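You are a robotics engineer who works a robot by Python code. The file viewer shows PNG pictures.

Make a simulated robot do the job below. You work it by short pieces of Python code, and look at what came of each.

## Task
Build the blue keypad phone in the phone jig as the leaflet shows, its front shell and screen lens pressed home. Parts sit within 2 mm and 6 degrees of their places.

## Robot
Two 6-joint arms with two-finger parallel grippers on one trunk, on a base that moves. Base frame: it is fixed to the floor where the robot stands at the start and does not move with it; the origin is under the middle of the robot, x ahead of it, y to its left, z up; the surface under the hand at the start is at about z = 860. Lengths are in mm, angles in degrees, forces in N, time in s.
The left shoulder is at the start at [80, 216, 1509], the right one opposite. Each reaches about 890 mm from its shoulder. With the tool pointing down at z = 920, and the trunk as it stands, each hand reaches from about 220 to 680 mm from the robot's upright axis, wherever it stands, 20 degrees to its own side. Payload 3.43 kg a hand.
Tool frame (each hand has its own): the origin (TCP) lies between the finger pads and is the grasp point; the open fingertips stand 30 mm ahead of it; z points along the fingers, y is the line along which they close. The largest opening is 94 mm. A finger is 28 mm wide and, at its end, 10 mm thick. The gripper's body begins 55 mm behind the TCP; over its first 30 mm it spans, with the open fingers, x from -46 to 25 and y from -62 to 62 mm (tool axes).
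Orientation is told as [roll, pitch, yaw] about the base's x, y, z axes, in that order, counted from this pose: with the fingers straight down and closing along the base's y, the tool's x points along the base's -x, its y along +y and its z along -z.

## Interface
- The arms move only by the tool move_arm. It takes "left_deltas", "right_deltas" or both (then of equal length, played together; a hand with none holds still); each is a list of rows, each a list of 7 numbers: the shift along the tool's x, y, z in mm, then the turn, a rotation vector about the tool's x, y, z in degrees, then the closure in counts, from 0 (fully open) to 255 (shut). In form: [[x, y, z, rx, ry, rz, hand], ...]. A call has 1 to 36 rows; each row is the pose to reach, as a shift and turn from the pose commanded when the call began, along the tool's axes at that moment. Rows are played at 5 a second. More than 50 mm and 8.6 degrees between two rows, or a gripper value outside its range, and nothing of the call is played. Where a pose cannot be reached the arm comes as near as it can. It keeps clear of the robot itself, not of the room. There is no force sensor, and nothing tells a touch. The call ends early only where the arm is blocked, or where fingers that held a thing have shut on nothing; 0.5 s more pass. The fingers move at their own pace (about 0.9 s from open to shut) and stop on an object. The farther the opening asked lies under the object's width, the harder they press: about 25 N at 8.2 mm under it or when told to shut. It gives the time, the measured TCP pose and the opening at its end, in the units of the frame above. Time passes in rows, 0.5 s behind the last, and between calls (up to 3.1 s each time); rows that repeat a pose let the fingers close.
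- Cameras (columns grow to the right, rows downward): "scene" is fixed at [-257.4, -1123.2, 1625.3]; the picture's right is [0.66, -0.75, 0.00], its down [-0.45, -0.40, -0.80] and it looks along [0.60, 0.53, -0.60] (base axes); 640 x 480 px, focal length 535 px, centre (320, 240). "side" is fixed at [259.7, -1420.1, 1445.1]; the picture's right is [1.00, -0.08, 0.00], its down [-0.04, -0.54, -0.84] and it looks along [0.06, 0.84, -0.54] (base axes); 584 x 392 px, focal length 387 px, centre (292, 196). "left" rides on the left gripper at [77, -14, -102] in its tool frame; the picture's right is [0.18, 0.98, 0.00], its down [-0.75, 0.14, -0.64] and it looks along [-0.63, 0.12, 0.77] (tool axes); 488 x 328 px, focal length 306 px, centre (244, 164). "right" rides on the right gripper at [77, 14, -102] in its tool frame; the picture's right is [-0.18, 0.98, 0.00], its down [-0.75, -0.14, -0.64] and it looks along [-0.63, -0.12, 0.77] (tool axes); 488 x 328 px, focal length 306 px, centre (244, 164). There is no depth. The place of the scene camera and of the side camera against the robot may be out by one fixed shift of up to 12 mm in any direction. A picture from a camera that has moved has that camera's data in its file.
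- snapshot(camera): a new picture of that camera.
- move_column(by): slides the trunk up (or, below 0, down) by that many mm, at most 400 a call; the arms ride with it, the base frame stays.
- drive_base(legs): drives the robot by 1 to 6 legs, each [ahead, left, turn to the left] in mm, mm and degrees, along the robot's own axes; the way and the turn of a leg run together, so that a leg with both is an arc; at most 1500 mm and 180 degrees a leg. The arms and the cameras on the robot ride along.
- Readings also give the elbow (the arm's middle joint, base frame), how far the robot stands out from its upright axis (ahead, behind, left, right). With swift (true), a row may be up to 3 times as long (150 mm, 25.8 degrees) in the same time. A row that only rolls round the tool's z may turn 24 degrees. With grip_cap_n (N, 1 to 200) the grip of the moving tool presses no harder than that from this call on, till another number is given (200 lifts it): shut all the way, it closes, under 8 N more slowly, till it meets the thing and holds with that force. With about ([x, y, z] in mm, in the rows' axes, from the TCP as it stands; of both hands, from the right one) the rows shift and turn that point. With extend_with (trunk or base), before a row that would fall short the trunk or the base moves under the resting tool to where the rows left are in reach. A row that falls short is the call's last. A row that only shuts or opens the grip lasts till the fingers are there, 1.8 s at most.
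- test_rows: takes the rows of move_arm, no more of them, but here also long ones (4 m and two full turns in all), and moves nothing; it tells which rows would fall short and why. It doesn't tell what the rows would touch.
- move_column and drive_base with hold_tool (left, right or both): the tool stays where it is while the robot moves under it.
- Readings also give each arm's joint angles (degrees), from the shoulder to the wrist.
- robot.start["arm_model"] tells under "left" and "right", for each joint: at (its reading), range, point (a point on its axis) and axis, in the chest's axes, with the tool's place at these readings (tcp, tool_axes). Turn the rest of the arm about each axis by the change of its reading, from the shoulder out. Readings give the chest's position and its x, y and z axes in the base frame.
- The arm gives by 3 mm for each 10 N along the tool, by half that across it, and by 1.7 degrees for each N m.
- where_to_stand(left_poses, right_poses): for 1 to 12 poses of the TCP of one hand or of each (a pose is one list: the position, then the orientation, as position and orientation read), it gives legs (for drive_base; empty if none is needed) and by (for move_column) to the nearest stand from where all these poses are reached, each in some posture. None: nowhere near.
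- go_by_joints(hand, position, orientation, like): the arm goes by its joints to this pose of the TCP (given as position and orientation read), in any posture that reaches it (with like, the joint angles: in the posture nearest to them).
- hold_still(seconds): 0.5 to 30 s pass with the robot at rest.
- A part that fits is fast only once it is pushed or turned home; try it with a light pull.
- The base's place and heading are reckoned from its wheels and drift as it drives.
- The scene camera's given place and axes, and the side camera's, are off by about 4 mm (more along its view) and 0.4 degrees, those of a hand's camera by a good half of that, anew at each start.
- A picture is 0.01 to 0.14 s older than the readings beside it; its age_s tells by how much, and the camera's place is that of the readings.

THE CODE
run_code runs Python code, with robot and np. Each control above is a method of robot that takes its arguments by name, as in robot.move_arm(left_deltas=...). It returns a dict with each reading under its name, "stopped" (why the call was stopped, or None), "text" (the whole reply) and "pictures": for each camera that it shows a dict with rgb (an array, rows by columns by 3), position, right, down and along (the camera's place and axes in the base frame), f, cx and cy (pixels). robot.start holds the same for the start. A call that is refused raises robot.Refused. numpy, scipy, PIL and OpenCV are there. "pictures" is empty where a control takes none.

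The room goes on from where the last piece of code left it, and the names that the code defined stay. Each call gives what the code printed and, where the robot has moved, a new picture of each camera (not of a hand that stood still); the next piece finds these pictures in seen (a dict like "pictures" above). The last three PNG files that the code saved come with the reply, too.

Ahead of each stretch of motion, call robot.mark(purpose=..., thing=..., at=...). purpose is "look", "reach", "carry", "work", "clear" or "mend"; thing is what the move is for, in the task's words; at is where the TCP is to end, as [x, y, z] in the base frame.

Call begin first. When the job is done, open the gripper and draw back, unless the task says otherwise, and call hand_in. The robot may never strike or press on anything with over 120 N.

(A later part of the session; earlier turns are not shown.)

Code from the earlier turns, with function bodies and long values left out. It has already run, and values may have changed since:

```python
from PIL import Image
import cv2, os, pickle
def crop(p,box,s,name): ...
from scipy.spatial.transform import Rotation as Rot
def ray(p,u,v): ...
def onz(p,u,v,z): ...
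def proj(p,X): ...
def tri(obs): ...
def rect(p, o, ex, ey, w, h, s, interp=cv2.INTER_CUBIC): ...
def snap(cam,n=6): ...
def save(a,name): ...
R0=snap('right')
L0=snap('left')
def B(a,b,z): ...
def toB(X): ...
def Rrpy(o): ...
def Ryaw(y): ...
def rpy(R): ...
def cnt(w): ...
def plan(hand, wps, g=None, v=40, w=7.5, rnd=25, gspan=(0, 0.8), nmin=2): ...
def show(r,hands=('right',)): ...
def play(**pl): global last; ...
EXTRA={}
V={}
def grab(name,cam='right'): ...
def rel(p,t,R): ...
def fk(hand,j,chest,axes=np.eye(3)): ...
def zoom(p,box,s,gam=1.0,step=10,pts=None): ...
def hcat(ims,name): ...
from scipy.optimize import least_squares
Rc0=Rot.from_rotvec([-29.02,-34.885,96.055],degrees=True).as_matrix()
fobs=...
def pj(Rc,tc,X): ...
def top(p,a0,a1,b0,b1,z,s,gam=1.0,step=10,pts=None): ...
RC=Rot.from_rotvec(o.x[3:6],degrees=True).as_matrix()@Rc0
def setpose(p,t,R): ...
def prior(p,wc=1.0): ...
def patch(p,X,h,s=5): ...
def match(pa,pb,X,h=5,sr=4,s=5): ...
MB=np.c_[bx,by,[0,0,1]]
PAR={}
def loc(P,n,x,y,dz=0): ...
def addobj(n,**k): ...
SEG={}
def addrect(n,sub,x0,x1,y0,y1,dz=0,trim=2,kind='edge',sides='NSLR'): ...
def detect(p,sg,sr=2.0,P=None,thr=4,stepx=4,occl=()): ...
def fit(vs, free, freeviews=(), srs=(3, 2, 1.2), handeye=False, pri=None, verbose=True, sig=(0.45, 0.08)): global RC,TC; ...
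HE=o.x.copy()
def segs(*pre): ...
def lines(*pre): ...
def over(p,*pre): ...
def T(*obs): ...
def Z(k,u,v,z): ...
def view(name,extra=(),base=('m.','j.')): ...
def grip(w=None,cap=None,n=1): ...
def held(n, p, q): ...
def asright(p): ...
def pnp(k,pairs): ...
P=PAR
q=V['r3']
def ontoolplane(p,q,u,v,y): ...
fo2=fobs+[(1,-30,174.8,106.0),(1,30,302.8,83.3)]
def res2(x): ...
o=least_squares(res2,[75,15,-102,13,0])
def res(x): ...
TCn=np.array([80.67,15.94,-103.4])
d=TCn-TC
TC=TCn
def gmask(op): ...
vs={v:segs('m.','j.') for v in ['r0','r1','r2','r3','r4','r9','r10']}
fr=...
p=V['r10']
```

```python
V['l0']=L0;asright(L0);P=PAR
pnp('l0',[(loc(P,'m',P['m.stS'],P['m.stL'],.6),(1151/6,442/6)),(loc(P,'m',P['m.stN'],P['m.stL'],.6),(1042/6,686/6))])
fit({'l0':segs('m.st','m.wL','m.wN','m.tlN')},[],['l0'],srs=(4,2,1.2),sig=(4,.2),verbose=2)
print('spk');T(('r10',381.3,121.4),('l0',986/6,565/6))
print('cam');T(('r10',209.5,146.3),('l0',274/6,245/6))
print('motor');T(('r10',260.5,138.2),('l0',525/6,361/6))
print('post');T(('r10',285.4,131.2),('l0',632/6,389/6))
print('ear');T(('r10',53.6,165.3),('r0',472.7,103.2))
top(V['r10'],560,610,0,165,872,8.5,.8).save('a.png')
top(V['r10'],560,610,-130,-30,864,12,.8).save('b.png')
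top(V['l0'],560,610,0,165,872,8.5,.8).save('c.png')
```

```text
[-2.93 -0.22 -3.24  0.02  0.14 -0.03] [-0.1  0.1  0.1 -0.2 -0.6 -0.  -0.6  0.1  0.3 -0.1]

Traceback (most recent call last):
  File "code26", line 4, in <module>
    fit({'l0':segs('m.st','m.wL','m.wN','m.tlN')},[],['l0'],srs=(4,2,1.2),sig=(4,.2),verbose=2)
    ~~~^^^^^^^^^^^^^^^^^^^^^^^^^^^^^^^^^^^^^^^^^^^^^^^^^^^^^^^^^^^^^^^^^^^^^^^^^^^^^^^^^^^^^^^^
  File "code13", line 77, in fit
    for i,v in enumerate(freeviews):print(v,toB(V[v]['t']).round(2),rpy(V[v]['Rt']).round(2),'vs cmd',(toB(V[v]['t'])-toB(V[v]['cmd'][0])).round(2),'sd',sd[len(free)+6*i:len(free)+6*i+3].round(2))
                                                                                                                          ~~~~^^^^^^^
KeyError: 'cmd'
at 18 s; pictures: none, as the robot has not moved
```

```python
print('spk');T(('r10',381.3,121.4),('l0',986/6,565/6))
print('cam');T(('r10',209.5,146.3),('l0',274/6,245/6))
print('motor');T(('r10',260.5,138.2),('l0',525/6,361/6))
print('post');T(('r10',285.4,131.2),('l0',632/6,389/6))
print('ear');T(('r10',53.6,165.3),('r0',472.7,103.2))
top(V['r10'],560,610,0,165,872,8.5,.8).save('a.png')
top(V['r10'],560,610,-130,-30,864,12,.8).save('b.png')
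top(V['l0'],560,610,0,165,872,8.5,.8).save('c.png')
```

```text
spk
[580.21 155.9  875.37] [[0.0, -0.2], [-0.1, 0.1]]
cam
[581.48  36.36 873.74] [[0.1, -0.3], [-0.2, 0.1]]
motor
[587.01  73.18 865.02] [[0.1, -0.2], [-0.1, 0.1]]
post
[580.    91.75 870.8 ] [[0.0, -0.2], [-0.1, 0.1]]
ear
[585.   -93.58 865.49] [[0.3, 0.8], [0.1, -0.7]]
at 18 s; pictures: a.png, b.png, c.png
```

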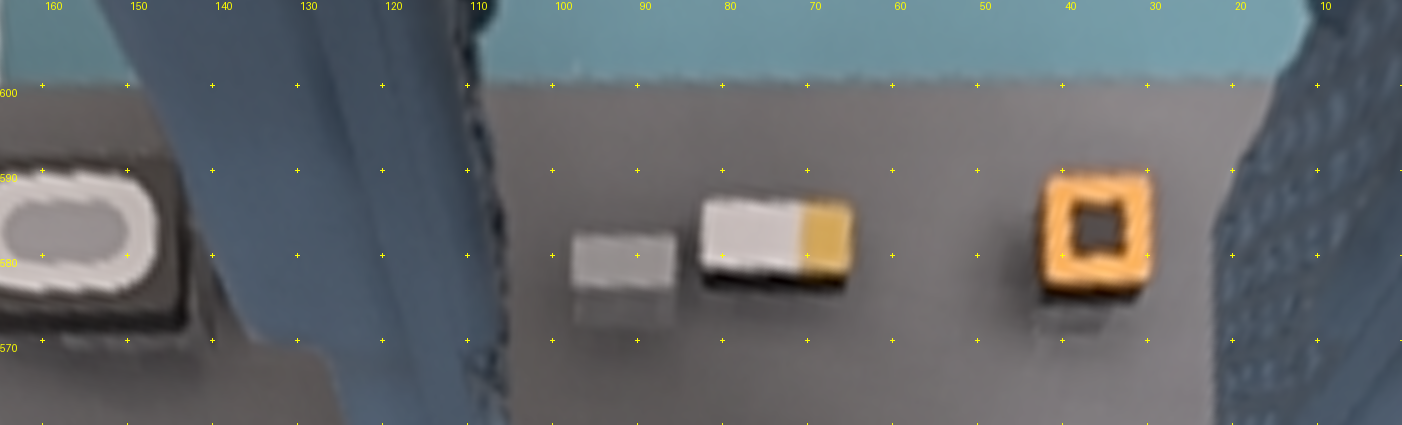

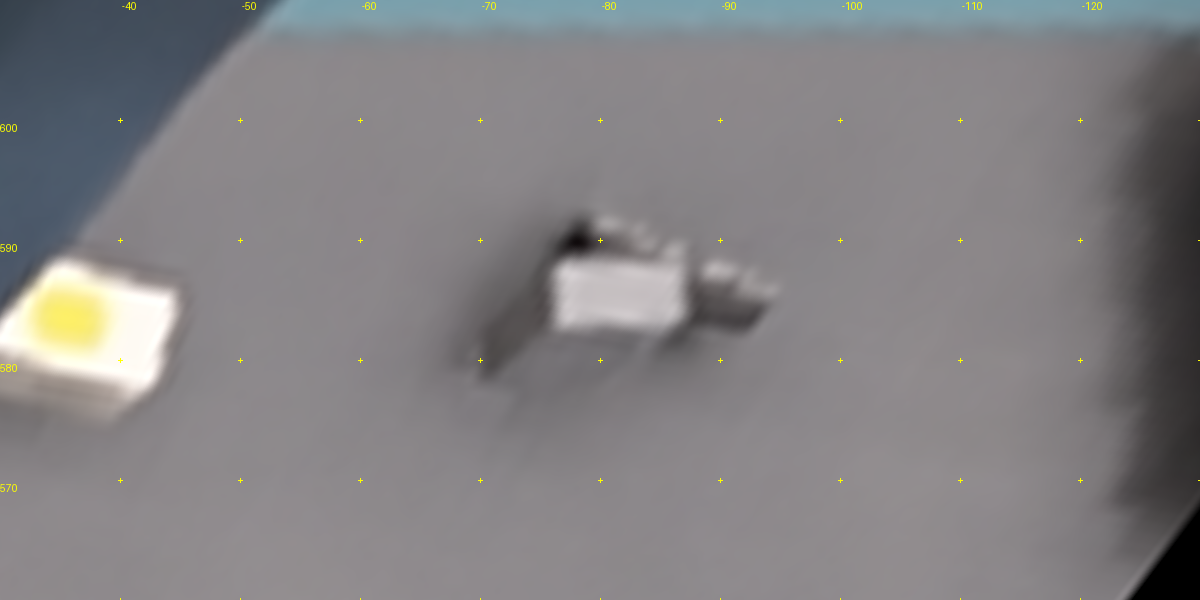

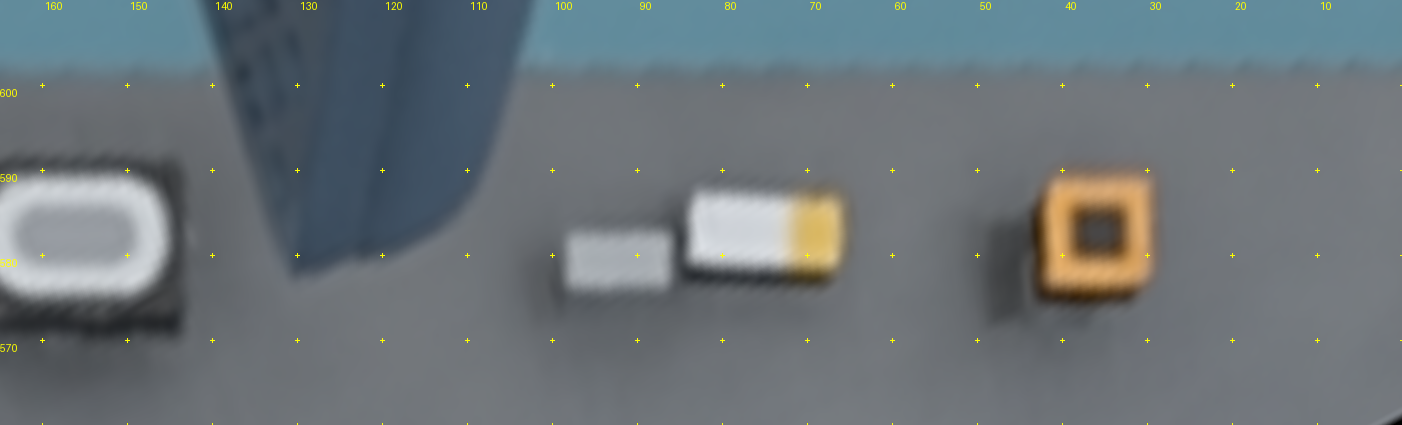

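```python
for k in ['r6','r7','r8']:
    prior(V[k]);fit({k:segs('m.','j.pL','j.pR','j.cb')},[],[k],srs=(2,1.2),verbose=False)
fit({'r9':segs('s.o','s.p'),'r10':segs('s.o')},['s.a','s.b','s.z','s.yaw'],srs=(2,1.2))
def stretch(im,lo,hi):
    a=np.array(im).astype(float);return Image.fromarray(np.clip((a-lo)/(hi-lo)*255,0,255).astype(np.uint8))
z=PAR['s.z']-4.8
hcat([stretch(top(V['r9'],435,490,-76,-22,z,18,.7,5),20,170)],'a.png')
hcat([stretch(top(V['r9'],372,430,-76,-22,z,18,.7,5),20,190)],'b.png')
```

```text
s.a 426.32(0.07), s.b -48.89(0.04), s.z 885.20(0.11), s.yaw 0.31(0.06)
at 18 s; pictures: a.png, b.png
```

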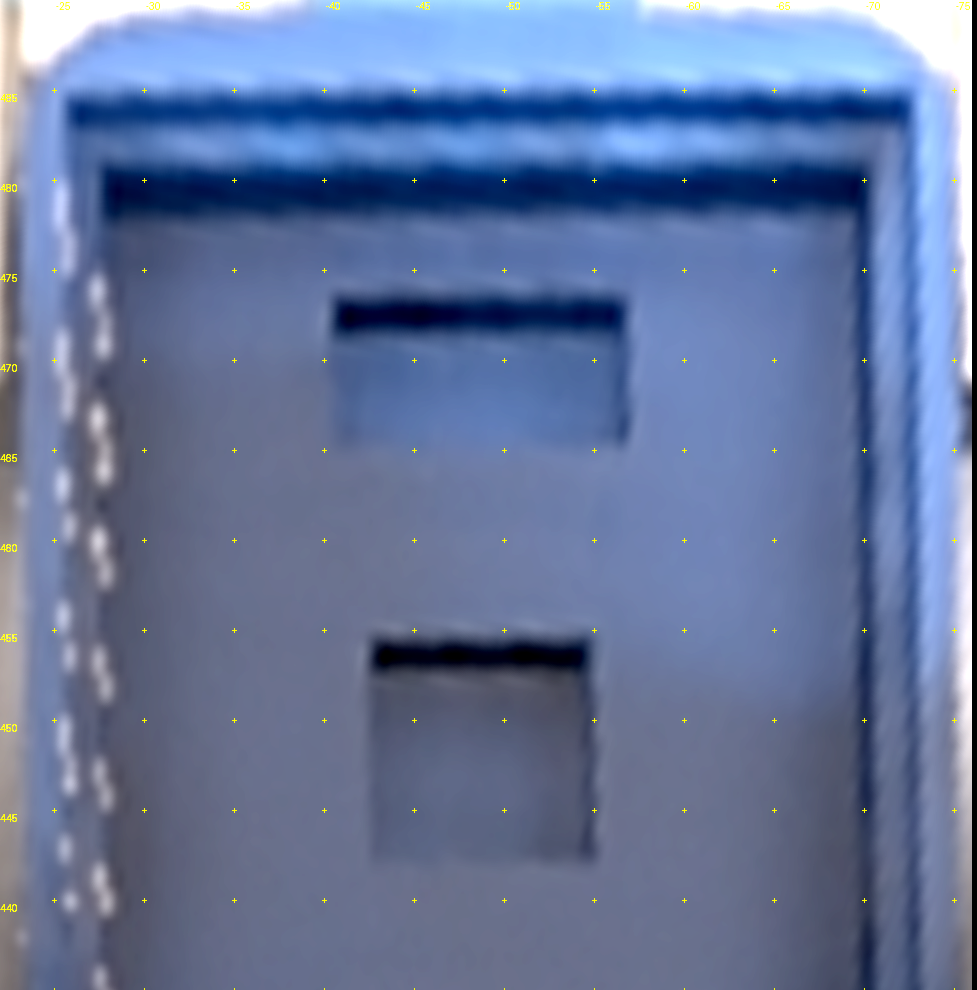

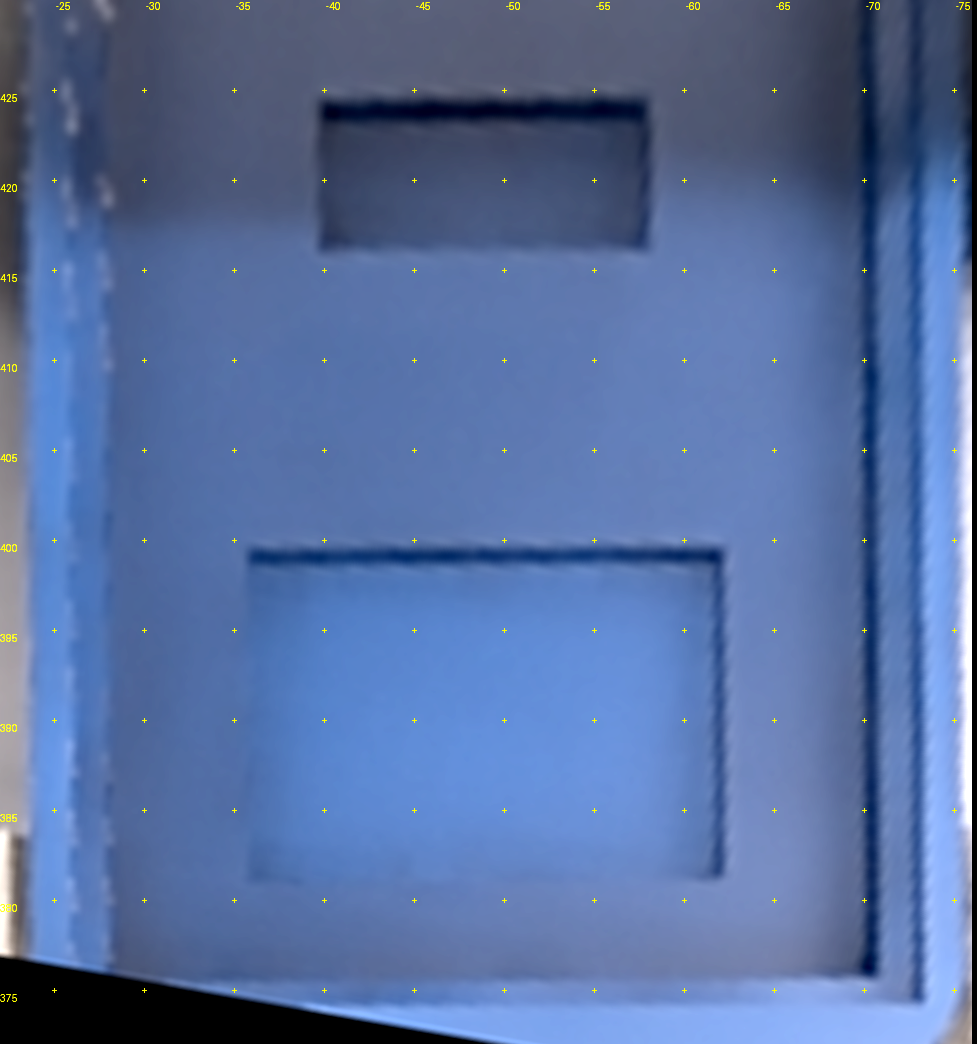

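```python
for nm,x,l,w in [('ps',-36,18.4,26.4),('pm',-6,8.4,18.4),('pc',22,12.4,12.4),('pl',43,8.4,16.4)]:
    addrect('s',nm,x-l/2,x+l/2,-w/2,w/2,-4.8,1)
r=play(right=plan('right',[(B(579.7,156,925),None),(B(579.7,156,909),None)],g=cnt(38),v=28,rnd=12))
p=view('r11')
addobj('k',a=580.3,b=156,z=875,yaw=0);addrect('k','o',-9,9,-13,13,0,1.5)
hcat([zoom(p,(190,65,300,150),8,.7),top(p,565,597,138,174,875,14,.7,5)],'a.png')
```

```text
right t 19.4 B [580.21 155.3  909.7 ] cmdB [579.7 156.  909. ] ori [0.2, -0.1, -17.5] cmd [  0.     0.   -17.75] open 37.7 j [-19.4, 36.2, 0.0, 44.5, 0.1, -80.4, 36.9] chest z 1473.1 stopped None

r11 [579.15 155.82 910.05] [  0.12  -0.11 -17.6 ] vs cmd [-0.55 -0.18  1.05] sd [0.14 0.09 0.27]
at 19 s; pictures: scene, right, side, a.png
```

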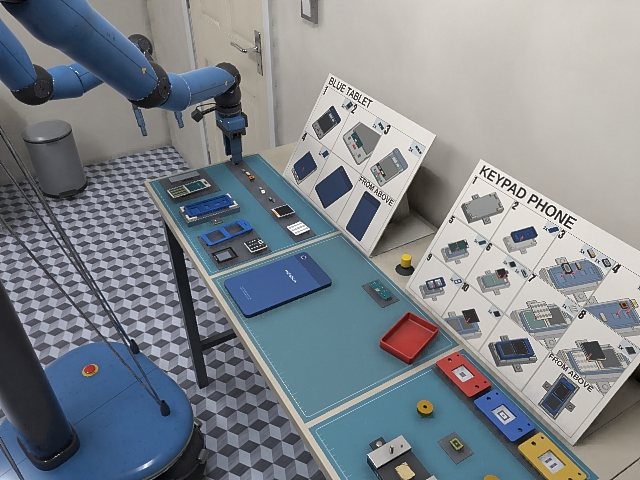

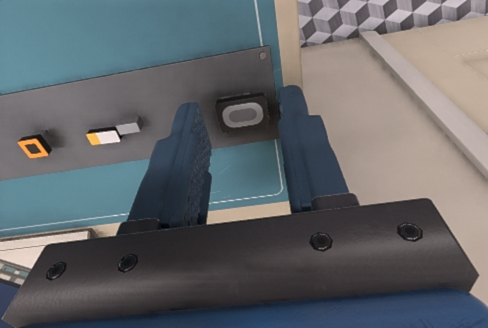

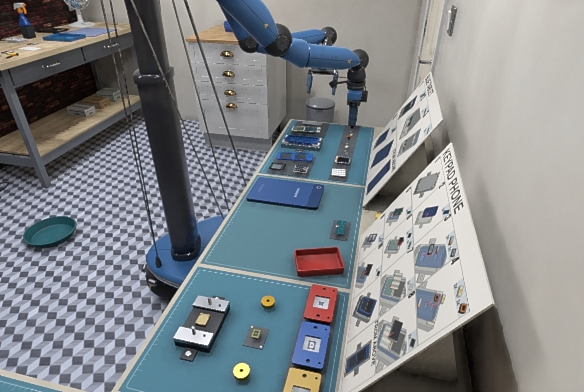

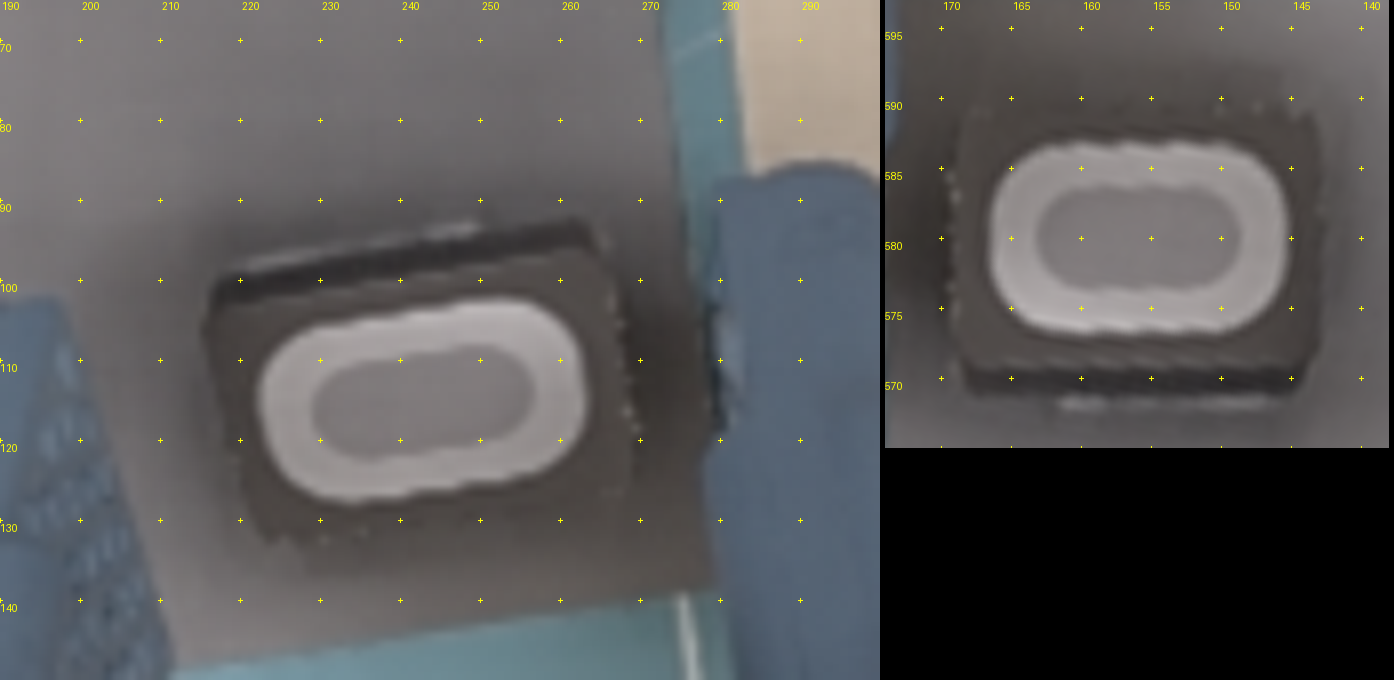

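```python
def addround(n,sub,hx,hy,r,dz=0,nseg=3):
    q=n+'.'+sub;PAR.update({q+'x':hx,q+'y':hy,q+'r':r,q+'dz':dz})
    def pt(P,i):
        c,k=divmod(i%(4*(nseg+1)),nseg+1);an=np.radians(90*c+90*k/nseg);sx,sy=[(1,1),(-1,1),(-1,-1),(1,-1)][c]
        return loc(P,n,sx*(P[q+'x']-P[q+'r'])+P[q+'r']*np.cos(an),sy*(P[q+'y']-P[q+'r'])+P[q+'r']*np.sin(an),P[q+'dz'])
    for i in range(4*(nseg+1)):
        if np.linalg.norm(pt(PAR,i)-pt(PAR,i+1))>1.5: SEG[q+'%02d'%i]=(lambda P,i=i:(pt(P,i),pt(P,i+1)),'edge')
def addbox(n,sub,hx,hy,dz=0,trim=1,cx=0,cy=0):
    q=n+'.'+sub;PAR.update({q+'x':hx,q+'y':hy,q+'dz':dz,q+'cx':cx,q+'cy':cy})
    for sd,s in zip('NS',(1,-1)): SEG[q+sd]=(lambda P,s=s:(loc(P,n,P[q+'cx']+s*P[q+'x'],P[q+'cy']-P[q+'y']+trim,P[q+'dz']),loc(P,n,P[q+'cx']+s*P[q+'x'],P[q+'cy']+P[q+'y']-trim,P[q+'dz'])),'edge')
    for sd,s in zip('LR',(1,-1)): SEG[q+sd]=(lambda P,s=s:(loc(P,n,P[q+'cx']-P[q+'x']+trim,P[q+'cy']+s*P[q+'y'],P[q+'dz']),loc(P,n,P[q+'cx']+P[q+'x']-trim,P[q+'cy']+s*P[q+'y'],P[q+'dz'])),'edge')
addobj('k',a=580.1,b=155.9,z=875,yaw=0);addround('k','w',6.8,10.55,6.4)
addobj('c',a=581.5,b=36.36,z=873.7,yaw=0);addbox('c','o',6.2,6.2,trim=1.5)
addobj('v',a=587,b=73.2,z=865,yaw=-1);addbox('v','o',4.2,9.1,trim=1.2)
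addobj('vp',a=580,b=91.75,z=870.8,yaw=0);addbox('vp','o',3,6,trim=.8)
V['l0']['cmd']=[V['l0']['t'],V['l0']['Rt']]
pose=lambda n:[n+'.a',n+'.b',n+'.z',n+'.yaw']
sm=segs('k.w','c.o','v.o','vp.o')
fit({'r10':sm,'r11':sm+segs('m.'),'l0':sm+segs('m.st','m.wL','m.wN','m.tlN')},pose('k')+pose('c')+pose('v')+pose('vp')+['k.wx','k.wy','k.wr','c.ox','c.oy','v.ox','v.oy','vp.ox','vp.oy'],['r11','l0'],srs=(2,1.2))
top(V['r11'],565,600,20,110,865,15,.8,5,lines('v.','c.','vp.')).save('a.png')
```

```text
k.a 580.37(0.13), k.b 156.03(0.06), k.z 875.29(0.19), k.yaw -0.12(0.40), c.a 582.51(0.25), c.b 35.86(0.15), c.z 872.32(0.38), c.yaw 0.24(0.98), v.a 585.91(0.41), v.b 73.37(0.11), v.z 866.63(0.64), v.yaw -2.10(0.65), vp.a 580.06(0.18), vp.b 91.68(0.07), vp.z 870.82(0.28), vp.yaw 0.03(0.89), k.wx 6.67(0.05), k.wy 10.52(0.08), k.wr 5.38(0.21), c.ox 6.20(0.07), c.oy 6.04(0.07), v.ox 4.08(0.05), v.oy 8.98(0.07), vp.ox 3.04(0.05), vp.oy 6.11(0.05)
r11 [580.04 155.83 909.56] [  0.16  -0.02 -17.6 ] vs cmd [ 0.34 -0.17  0.56] sd [0.12 0.07 0.21]
l0 [ 476.39  196.62 1073.75] [ 0.07  0.11 20.93] vs cmd [0.15 0.14 0.05] sd [0.25 0.24 0.28]
at 19 s; pictures: a.png
```

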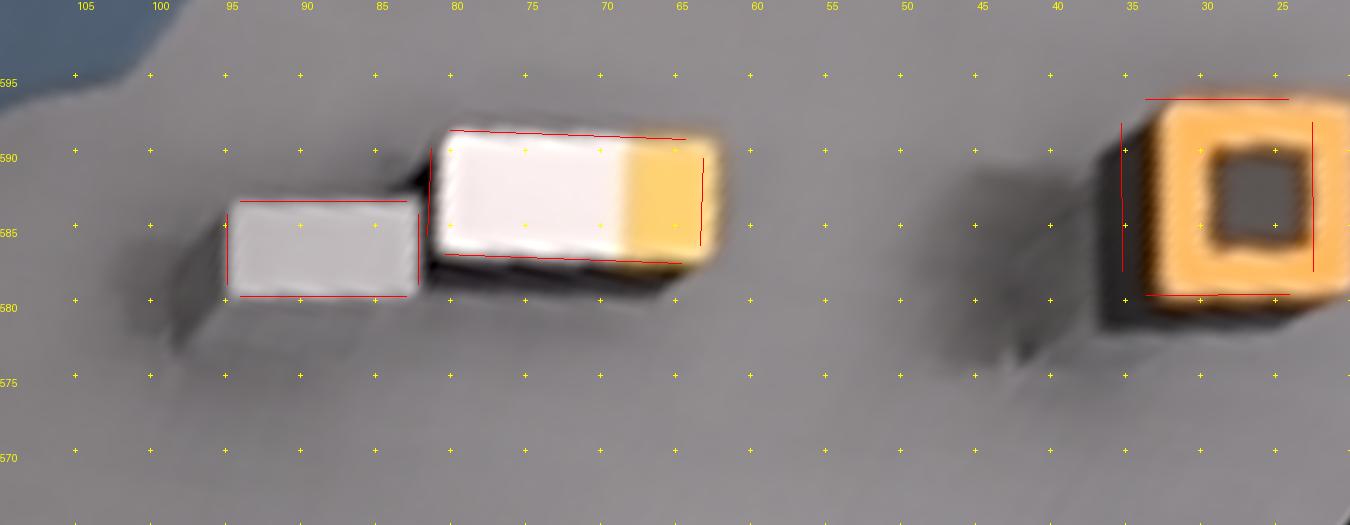

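```python
PAR['m.top']=1.5;PAR['m.near']=.3
for q in ['m.tl','m.tr','m.st']:
    for sd in 'NSLR':
        SEG.pop(q+sd,None)
        for nm in ['top','near']:
            if sd in 'NS': f=lambda P,sd=sd,q=q,nm=nm:(loc(P,'m',P[q+sd],P[q+'R']+2,P['m.'+nm]),loc(P,'m',P[q+sd],P[q+'L']-2,P['m.'+nm]))
            else: f=lambda P,sd=sd,q=q,nm=nm:(loc(P,'m',P[q+'S']+2,P[q+sd],P['m.'+nm]),loc(P,'m',P[q+'N']-2,P[q+sd],P['m.'+nm]))
            SEG['T'+q+sd+nm]=(f,'edge')
def msegs(k):
    c=toB(V[k]['position']);out=segs('m.')
    for q in ['m.tl','m.tr','m.st']:
        for sd,i,s in [('N',0,1),('S',0,-1),('L',1,1),('R',1,-1)]: out.append('T'+q+sd+('near' if s*(c[i]-PAR[q+sd])>0 else 'top'))
    return out
addobj('v',a=585,b=73.45,z=868);addobj('c',a=580.7,b=36.55,z=874.9)
vs={v:msegs(v)+segs('j.') for v in ['r0','r1','r2','r3','r4','r10']}
for v in ['r6','r9']: vs[v]=msegs(v)+segs('j.pL','j.cb')
vs['r10']+=sm;vs['r11']=msegs('r11')+sm;vs['l0']=msegs('l0')+sm
fr2=fr+['m.top','m.near']+pose('k')+pose('c')+pose('v')+pose('vp')+['k.wx','k.wy','c.ox','c.oy','v.ox','v.oy']
fit(vs,fr2,list(vs),srs=(2,1.2))
top(V['r11'],565,600,20,110,865,15,.8,5,lines('v.','c.','vp.')).save('a.png')
top(V['r10'],565,600,20,110,865,15,.8,5,lines('v.','c.','vp.')).save('b.png')
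grab('l11','left');zoom(V['l11'],(280,110,430,215),9,.7,20).rotate(180).save('c.png')
```

```text
m.z 860.44(0.26), m.yaw 0.27(0.03), m.tick -123.46(0.31), j.z 875.86(0.22), j.yaw 0.23(0.04), j.pS -67.78(0.11), j.pN 67.54(0.11), j.pL 33.83(0.06), j.pR -33.88(0.10), j.h 5.40(0.09), j.oa 64.48(0.08), j.ob 31.47(0.04), j.a 426.23(0.17), j.b -48.88(0.17), m.tlN 492.80(0.22), m.tlS 362.69(0.17), m.tlL 166.87(0.31), m.tlR 34.58(0.30), m.trN 493.06(0.25), m.trS 362.61(0.18), m.trL -131.31(0.31), m.trR -271.37(0.40), m.stN 611.21(0.27), m.stS 554.95(0.24), m.stL 171.70(0.33), m.stR -270.19(0.44), m.wN 659.88(0.33), m.wS 345.76(0.17), m.wL 167.62(0.32), m.wR -270.87(0.41), m.top 1.32(0.20), m.near -0.08(0.23), k.a 580.34(0.27), k.b 156.10(0.19), k.z 875.51(0.31), k.yaw -0.14(0.40), c.a 580.29(0.34), c.b 37.03(0.24), c.z 876.05(0.44), c.yaw 0.47(0.84), v.a 585.18(0.32), v.b 73.59(0.20), v.z 867.97(0.41), v.yaw -2.08(0.63), vp.a 580.09(0.30), vp.b 91.79(0.19), vp.z 870.96(0.38), vp.yaw 0.02(0.89), k.wx 6.66(0.04), k.wy 10.51(0.05), c.ox 6.06(0.06), c.oy 6.00(0.05), v.ox 4.05(0.05), v.oy 8.96(0.05)
r0 [ 564.07 -297.02  999.99] [-0.07 -0.01 -0.01] vs cmd [ 0.67  0.12 -0.01] sd [0.29 0.33 0.37]
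r1 [ 400.5  -180.35  964.53] [  0.27  -0.   -18.08] vs cmd [ 0.5  -0.35 -0.47] sd [0.22 0.23 0.26]
r2 [400.77 -10.19 965.66] [ -0.09   0.02 -18.07] vs cmd [ 0.77 -0.19  0.66] sd [0.21 0.18 0.19]
r3 [404.98 149.59 955.48] [ -0.09   0.03 -18.07] vs cmd [-0.02 -0.41  0.48] sd [0.22 0.2  0.22]
r4 [427.6  140.85 898.93] [-6.000e-02 -1.000e-02 -1.804e+01] vs cmd [ 0.4   0.05 -0.07] sd [0.2  0.19 0.21]
r10 [536.36  69.22 948.91] [ -0.08   0.07 -17.49] vs cmd [ 1.36 -0.78 -1.09] sd [0.2  0.19 0.19]
r6 [428.27 -49.67 910.68] [ -0.17   0.08 -17.53] vs cmd [ 0.27 -0.67 -1.82] sd [0.22 0.17 0.2 ]
r9 [428.7  -48.58 905.66] [-1.000e-02  0.000e+00 -1.752e+01] vs cmd [0.6  0.02 0.36] sd [0.22 0.17 0.2 ]
r11 [580.09 155.86 909.58] [  0.19  -0.09 -17.59] vs cmd [ 0.39 -0.14  0.58] sd [0.23 0.2  0.29]
l0 [ 476.1   196.91 1074.31] [ 0.03  0.11 20.89] vs cmd [-0.14  0.42  0.6 ] sd [0.28 0.27 0.32]
at 19 s; pictures: a.png, b.png, c.png
```

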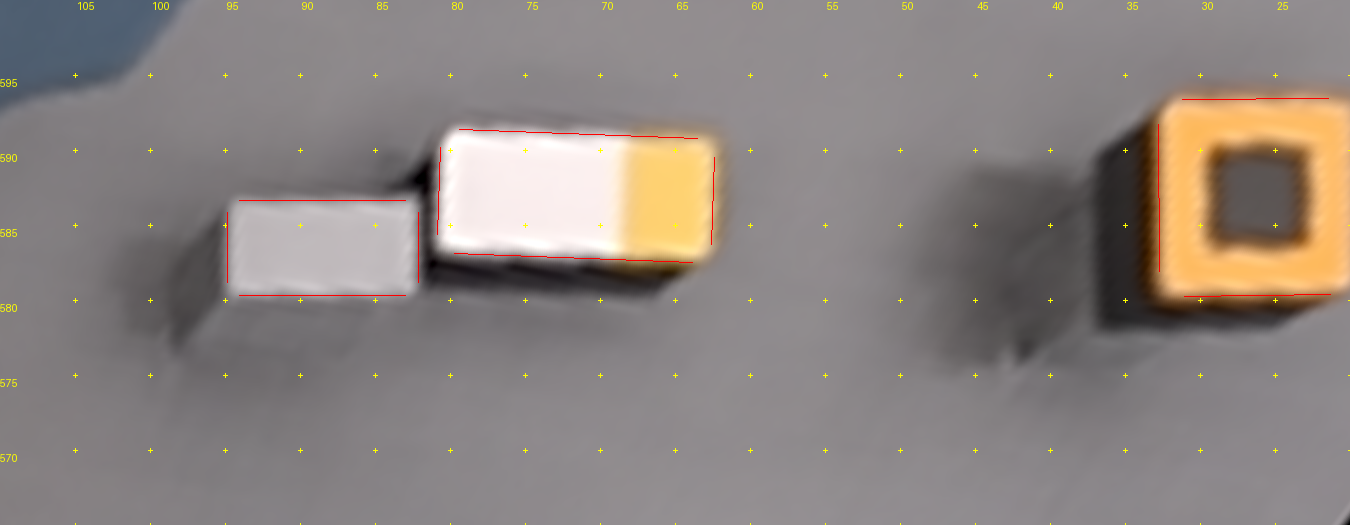

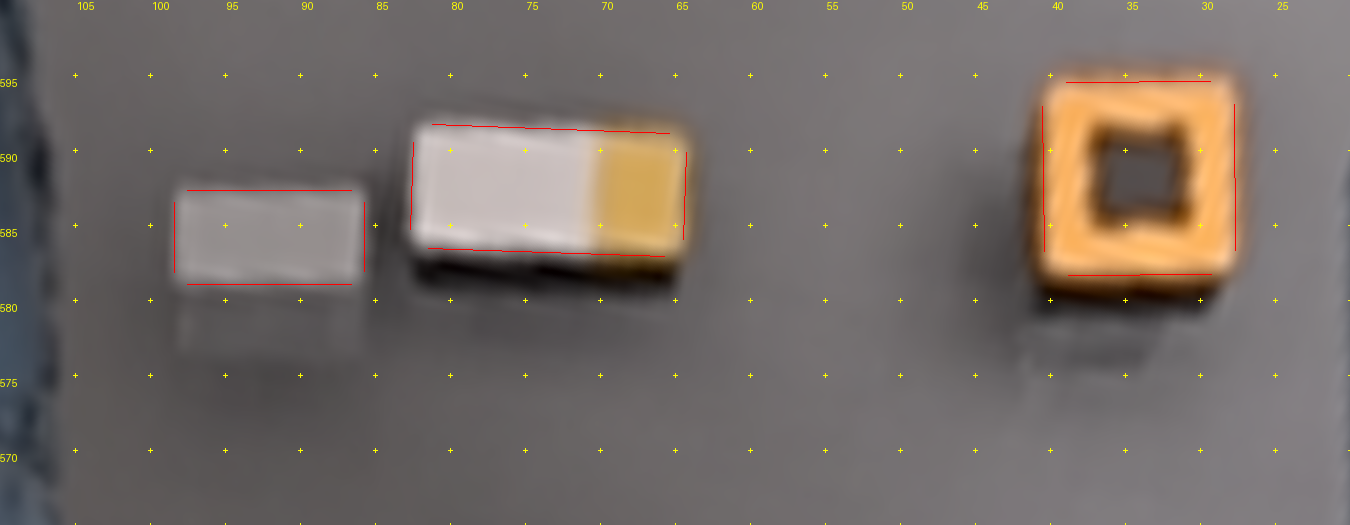

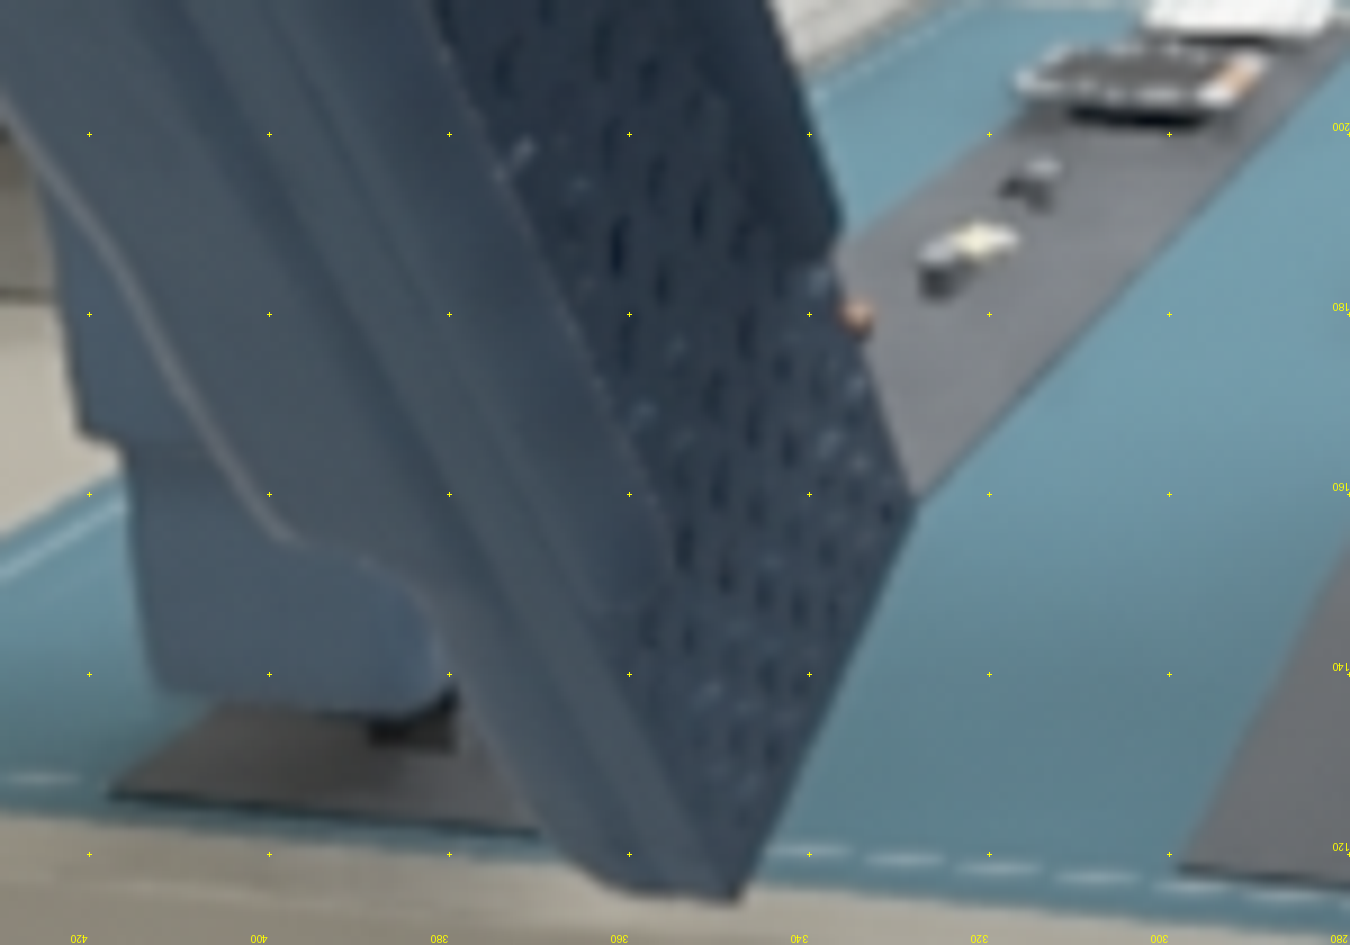

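```python
def view(name,extra=(),jig=('j.pL','j.pS','j.c'),mat=True,srs=(3,1.5,1.2),wc=.5):
    p=grab(name);prior(p,wc);fit({name:(msegs(name) if mat else [])+segs(*jig,*extra)},[],[name],srs=srs);return p
def go(*wps,**k): return play(right=plan('right',[(B(*w[:3]),Ryaw(w[3]) if len(w)>3 else None) for w in wps],**k))
go((579.9,156.2,902.8),v=5)
p=view('r12',('k.w','c.o','v.o','vp.o'))
zoom(p,(170,60,320,170),8,.7).save('a.png')
```

```text
right t 20.5 B [581.76 155.06 900.9 ] cmdB [579.9 156.2 902.8] ori [0.2, -0.1, -17.5] cmd [  0.     0.   -17.75] open 37.7 j [-19.4, 36.9, 0.0, 41.6, 0.1, -78.4, 36.9] chest z 1473.0 stopped None

r12 [580.23 155.81 902.47] [  0.15  -0.09 -17.61] vs cmd [ 0.33 -0.39 -0.33] sd [0.07 0.04 0.11]
at 21 s; pictures: scene, right, side, a.png
```

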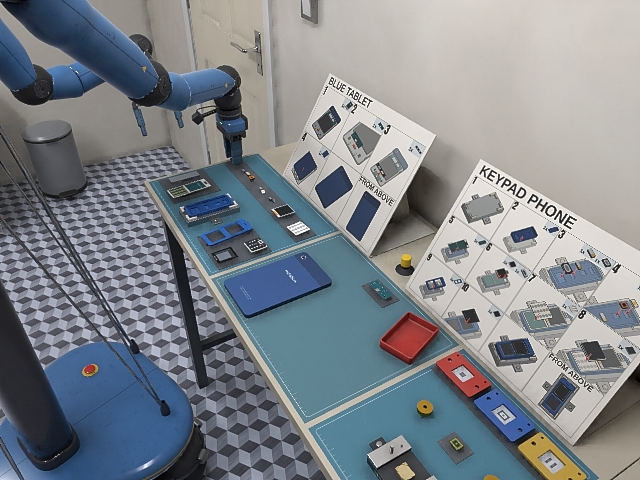

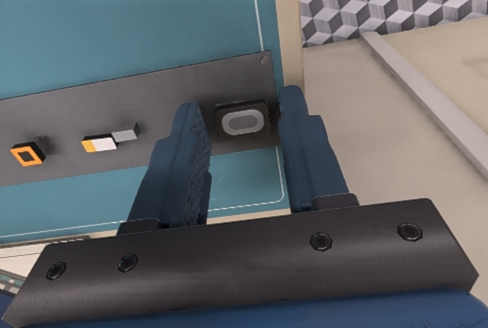

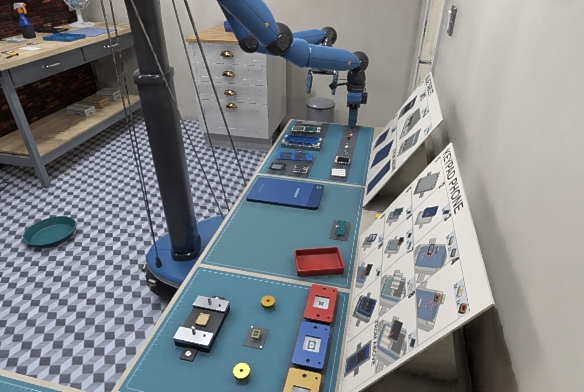

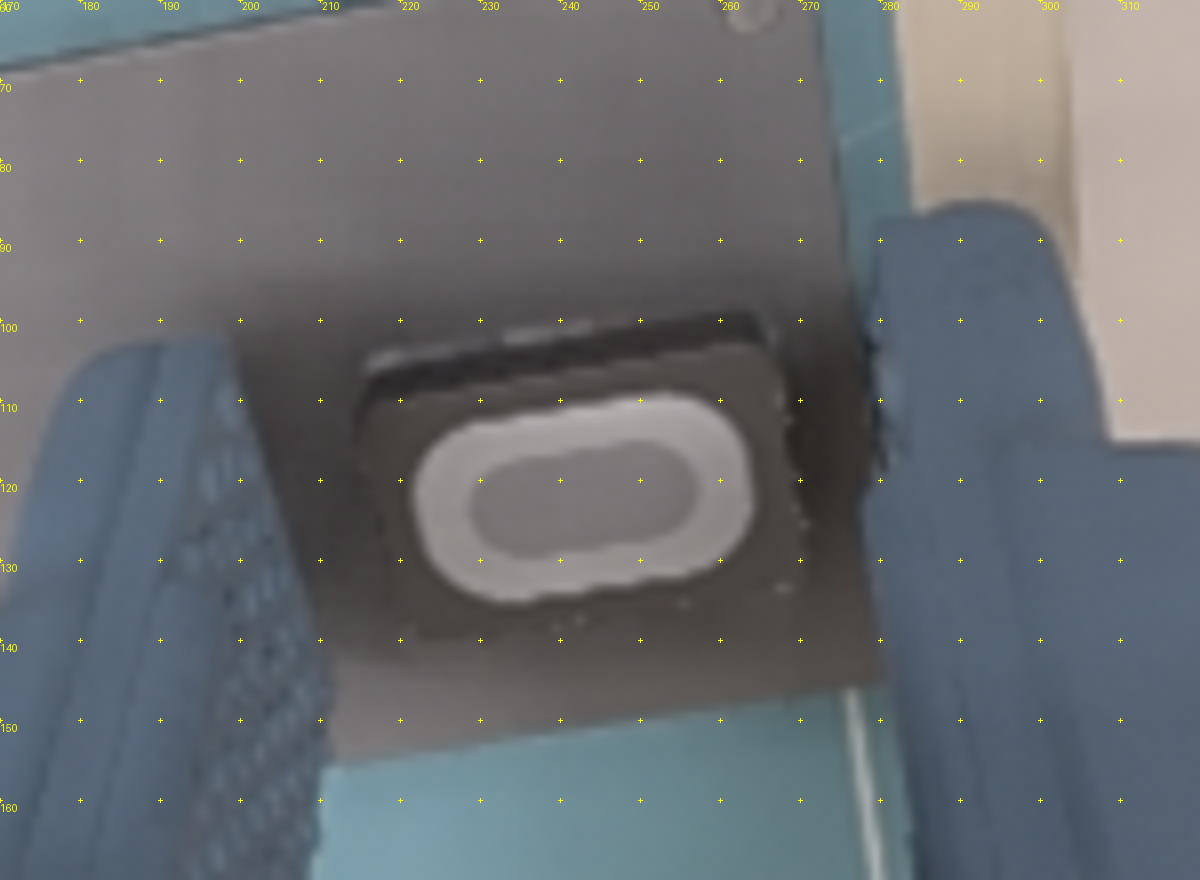

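```python
def gogrip(w,cap,g=255.):
    rows,end=plan('right',[(B(*w[:3]),Ryaw(w[3]) if len(w)>3 else None)],v=5,nmin=1)
    rows.append(rows[-1][:6]+[g]);end[2]=g;EXTRA['grip_cap_n']=cap
    return play(right=(rows,end))
gogrip((579.9,156.4,903.6),10)
p=view('r13',('c.o','v.o','vp.o'))
fit({'r13':segs('k.w')},['k.a','k.b','k.yaw'],srs=(2,1.2))
zoom(p,(170,60,320,170),8,.7,10,over(p,'k.w')).save('a.png')
```

```text
right t 21.8 B [580.3  155.01 902.9 ] cmdB [579.9 156.4 903.6] ori [0.2, -0.1, -17.5] cmd [  0.     0.   -17.75] open 25.5 j [-19.5, 36.8, 0.0, 42.1, 0.1, -78.8, 37.0] chest z 1473.1 stopped None

r13 [579.83 156.06 903.35] [  0.17  -0.1  -17.6 ] vs cmd [-0.07 -0.34 -0.25] sd [0.09 0.06 0.13]
k.a 580.63(0.04), k.b 156.35(0.07), k.yaw 0.36(0.51)
at 22 s; pictures: scene, right, side, a.png
```

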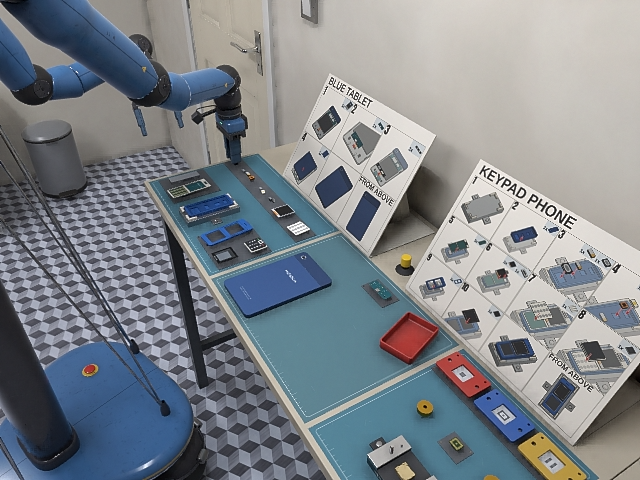

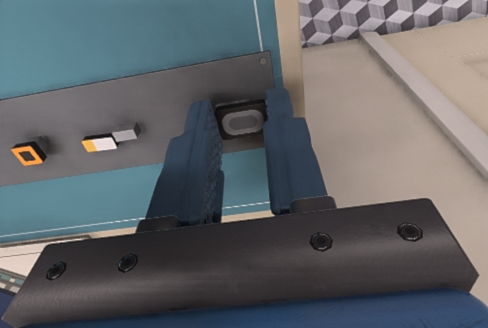

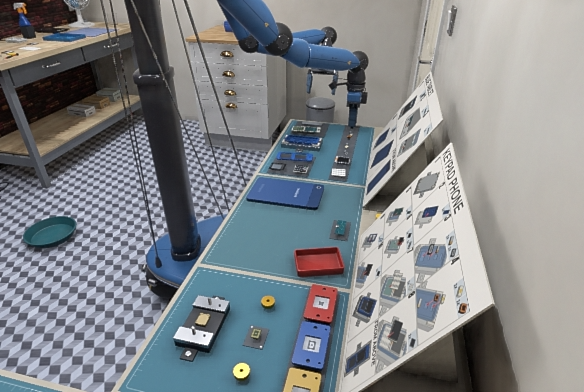

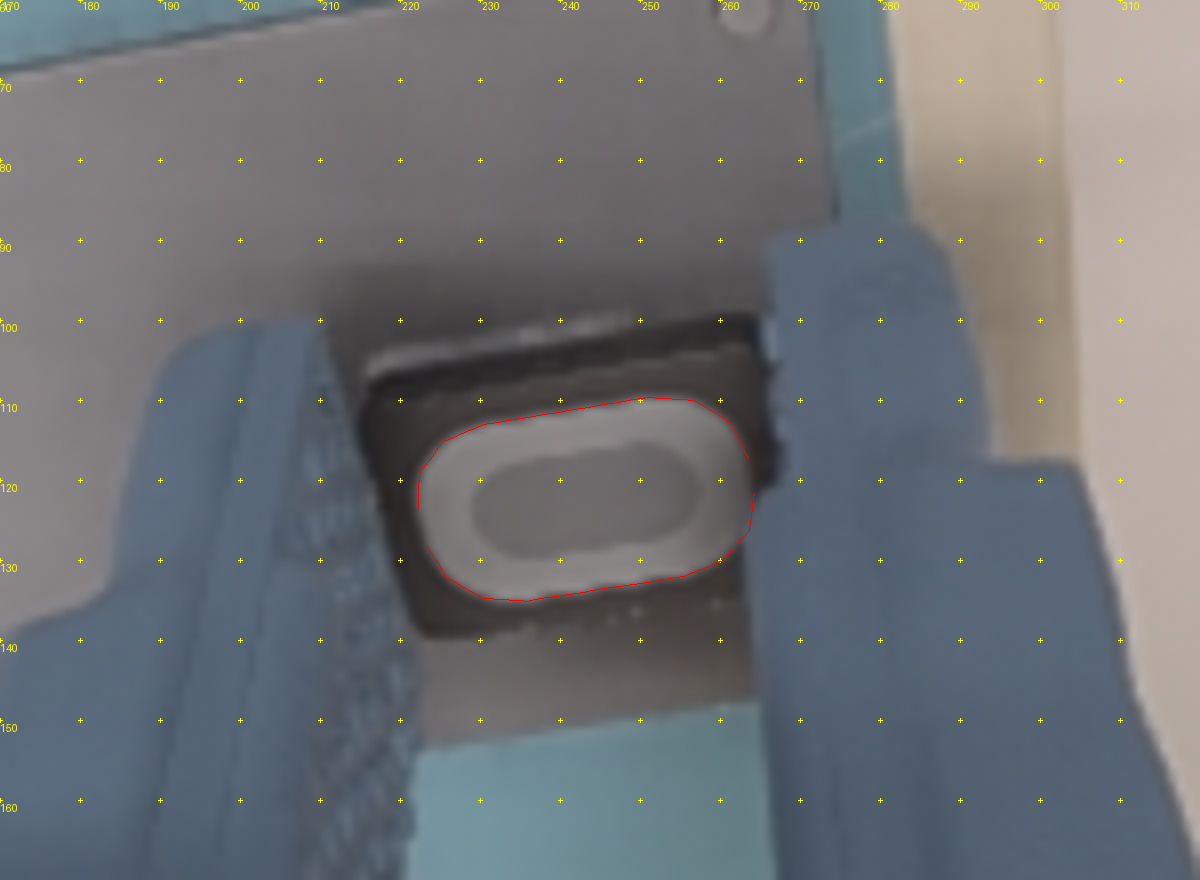

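```python
k0={k:PAR[k] for k in pose('k')}
fit({'r12':msegs('r12')+segs('c.o','v.o','vp.o')},[],['r12'],srs=(1.5,1.2));fit({'r12':segs('k.w')},['k.a','k.b','k.yaw'],srs=(2,1.2));PAR.update(k0)
fit({'r9':segs('s.o','s.p'),'r10':segs('s.o')},['s.a','s.b','s.z','s.yaw'],srs=(2,1.2))
tg=loc(PAR,'s',-36,0);print(tg)
robot.mark(purpose='carry',thing='speaker',at=B(tg[0],tg[1],916).round().tolist())
go((579.9,156.4,935),(tg[0]-.8,tg[1],935),(tg[0]-.8,tg[1],920),v=38,rnd=18)
p=view('r14',('s.o','s.pm','s.pc','s.pl'))
held('k',p,V['r13']);fit({'r14':segs('k.w')},['k.a','k.b','k.yaw'],srs=(2,1.2))
zoom(p,(100,30,400,240),4.5,.7,50,over(p,'k.w','s.p','s.o')).save('a.png')
```

```text
r12 [580.29 155.76 902.45] [  0.17  -0.09 -17.61] vs cmd [ 0.39 -0.44 -0.35] sd [0.08 0.06 0.12]
k.a 580.40(0.03), k.b 156.03(0.04), k.yaw 0.24(0.48)
s.a 426.53(0.06), s.b -48.77(0.03), s.z 885.16(0.10), s.yaw 0.24(0.05)
[390.53051864 -48.92244717 885.15542299]
right t 24.5 B [390.81 -49.14 918.9 ] cmdB [389.73 -48.92 920.  ] ori [0.2, 0.0, -17.5] cmd [  0.     0.   -17.75] open 25.4 j [-9.7, -12.0, 0.0, 111.1, 0.1, -98.9, 27.3] chest z 1473.0 stopped None

r14 [391.08 -48.39 919.57] [  0.15   0.02 -17.57] vs cmd [ 1.35  0.54 -0.43] sd [0.04 0.03 0.06]
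pred [391.82 -48.11 891.73] 0.39
k.a 391.84(0.04), k.b -48.14(0.07), k.yaw 0.57(0.51)
at 24 s; pictures: scene, right, side, a.png
```

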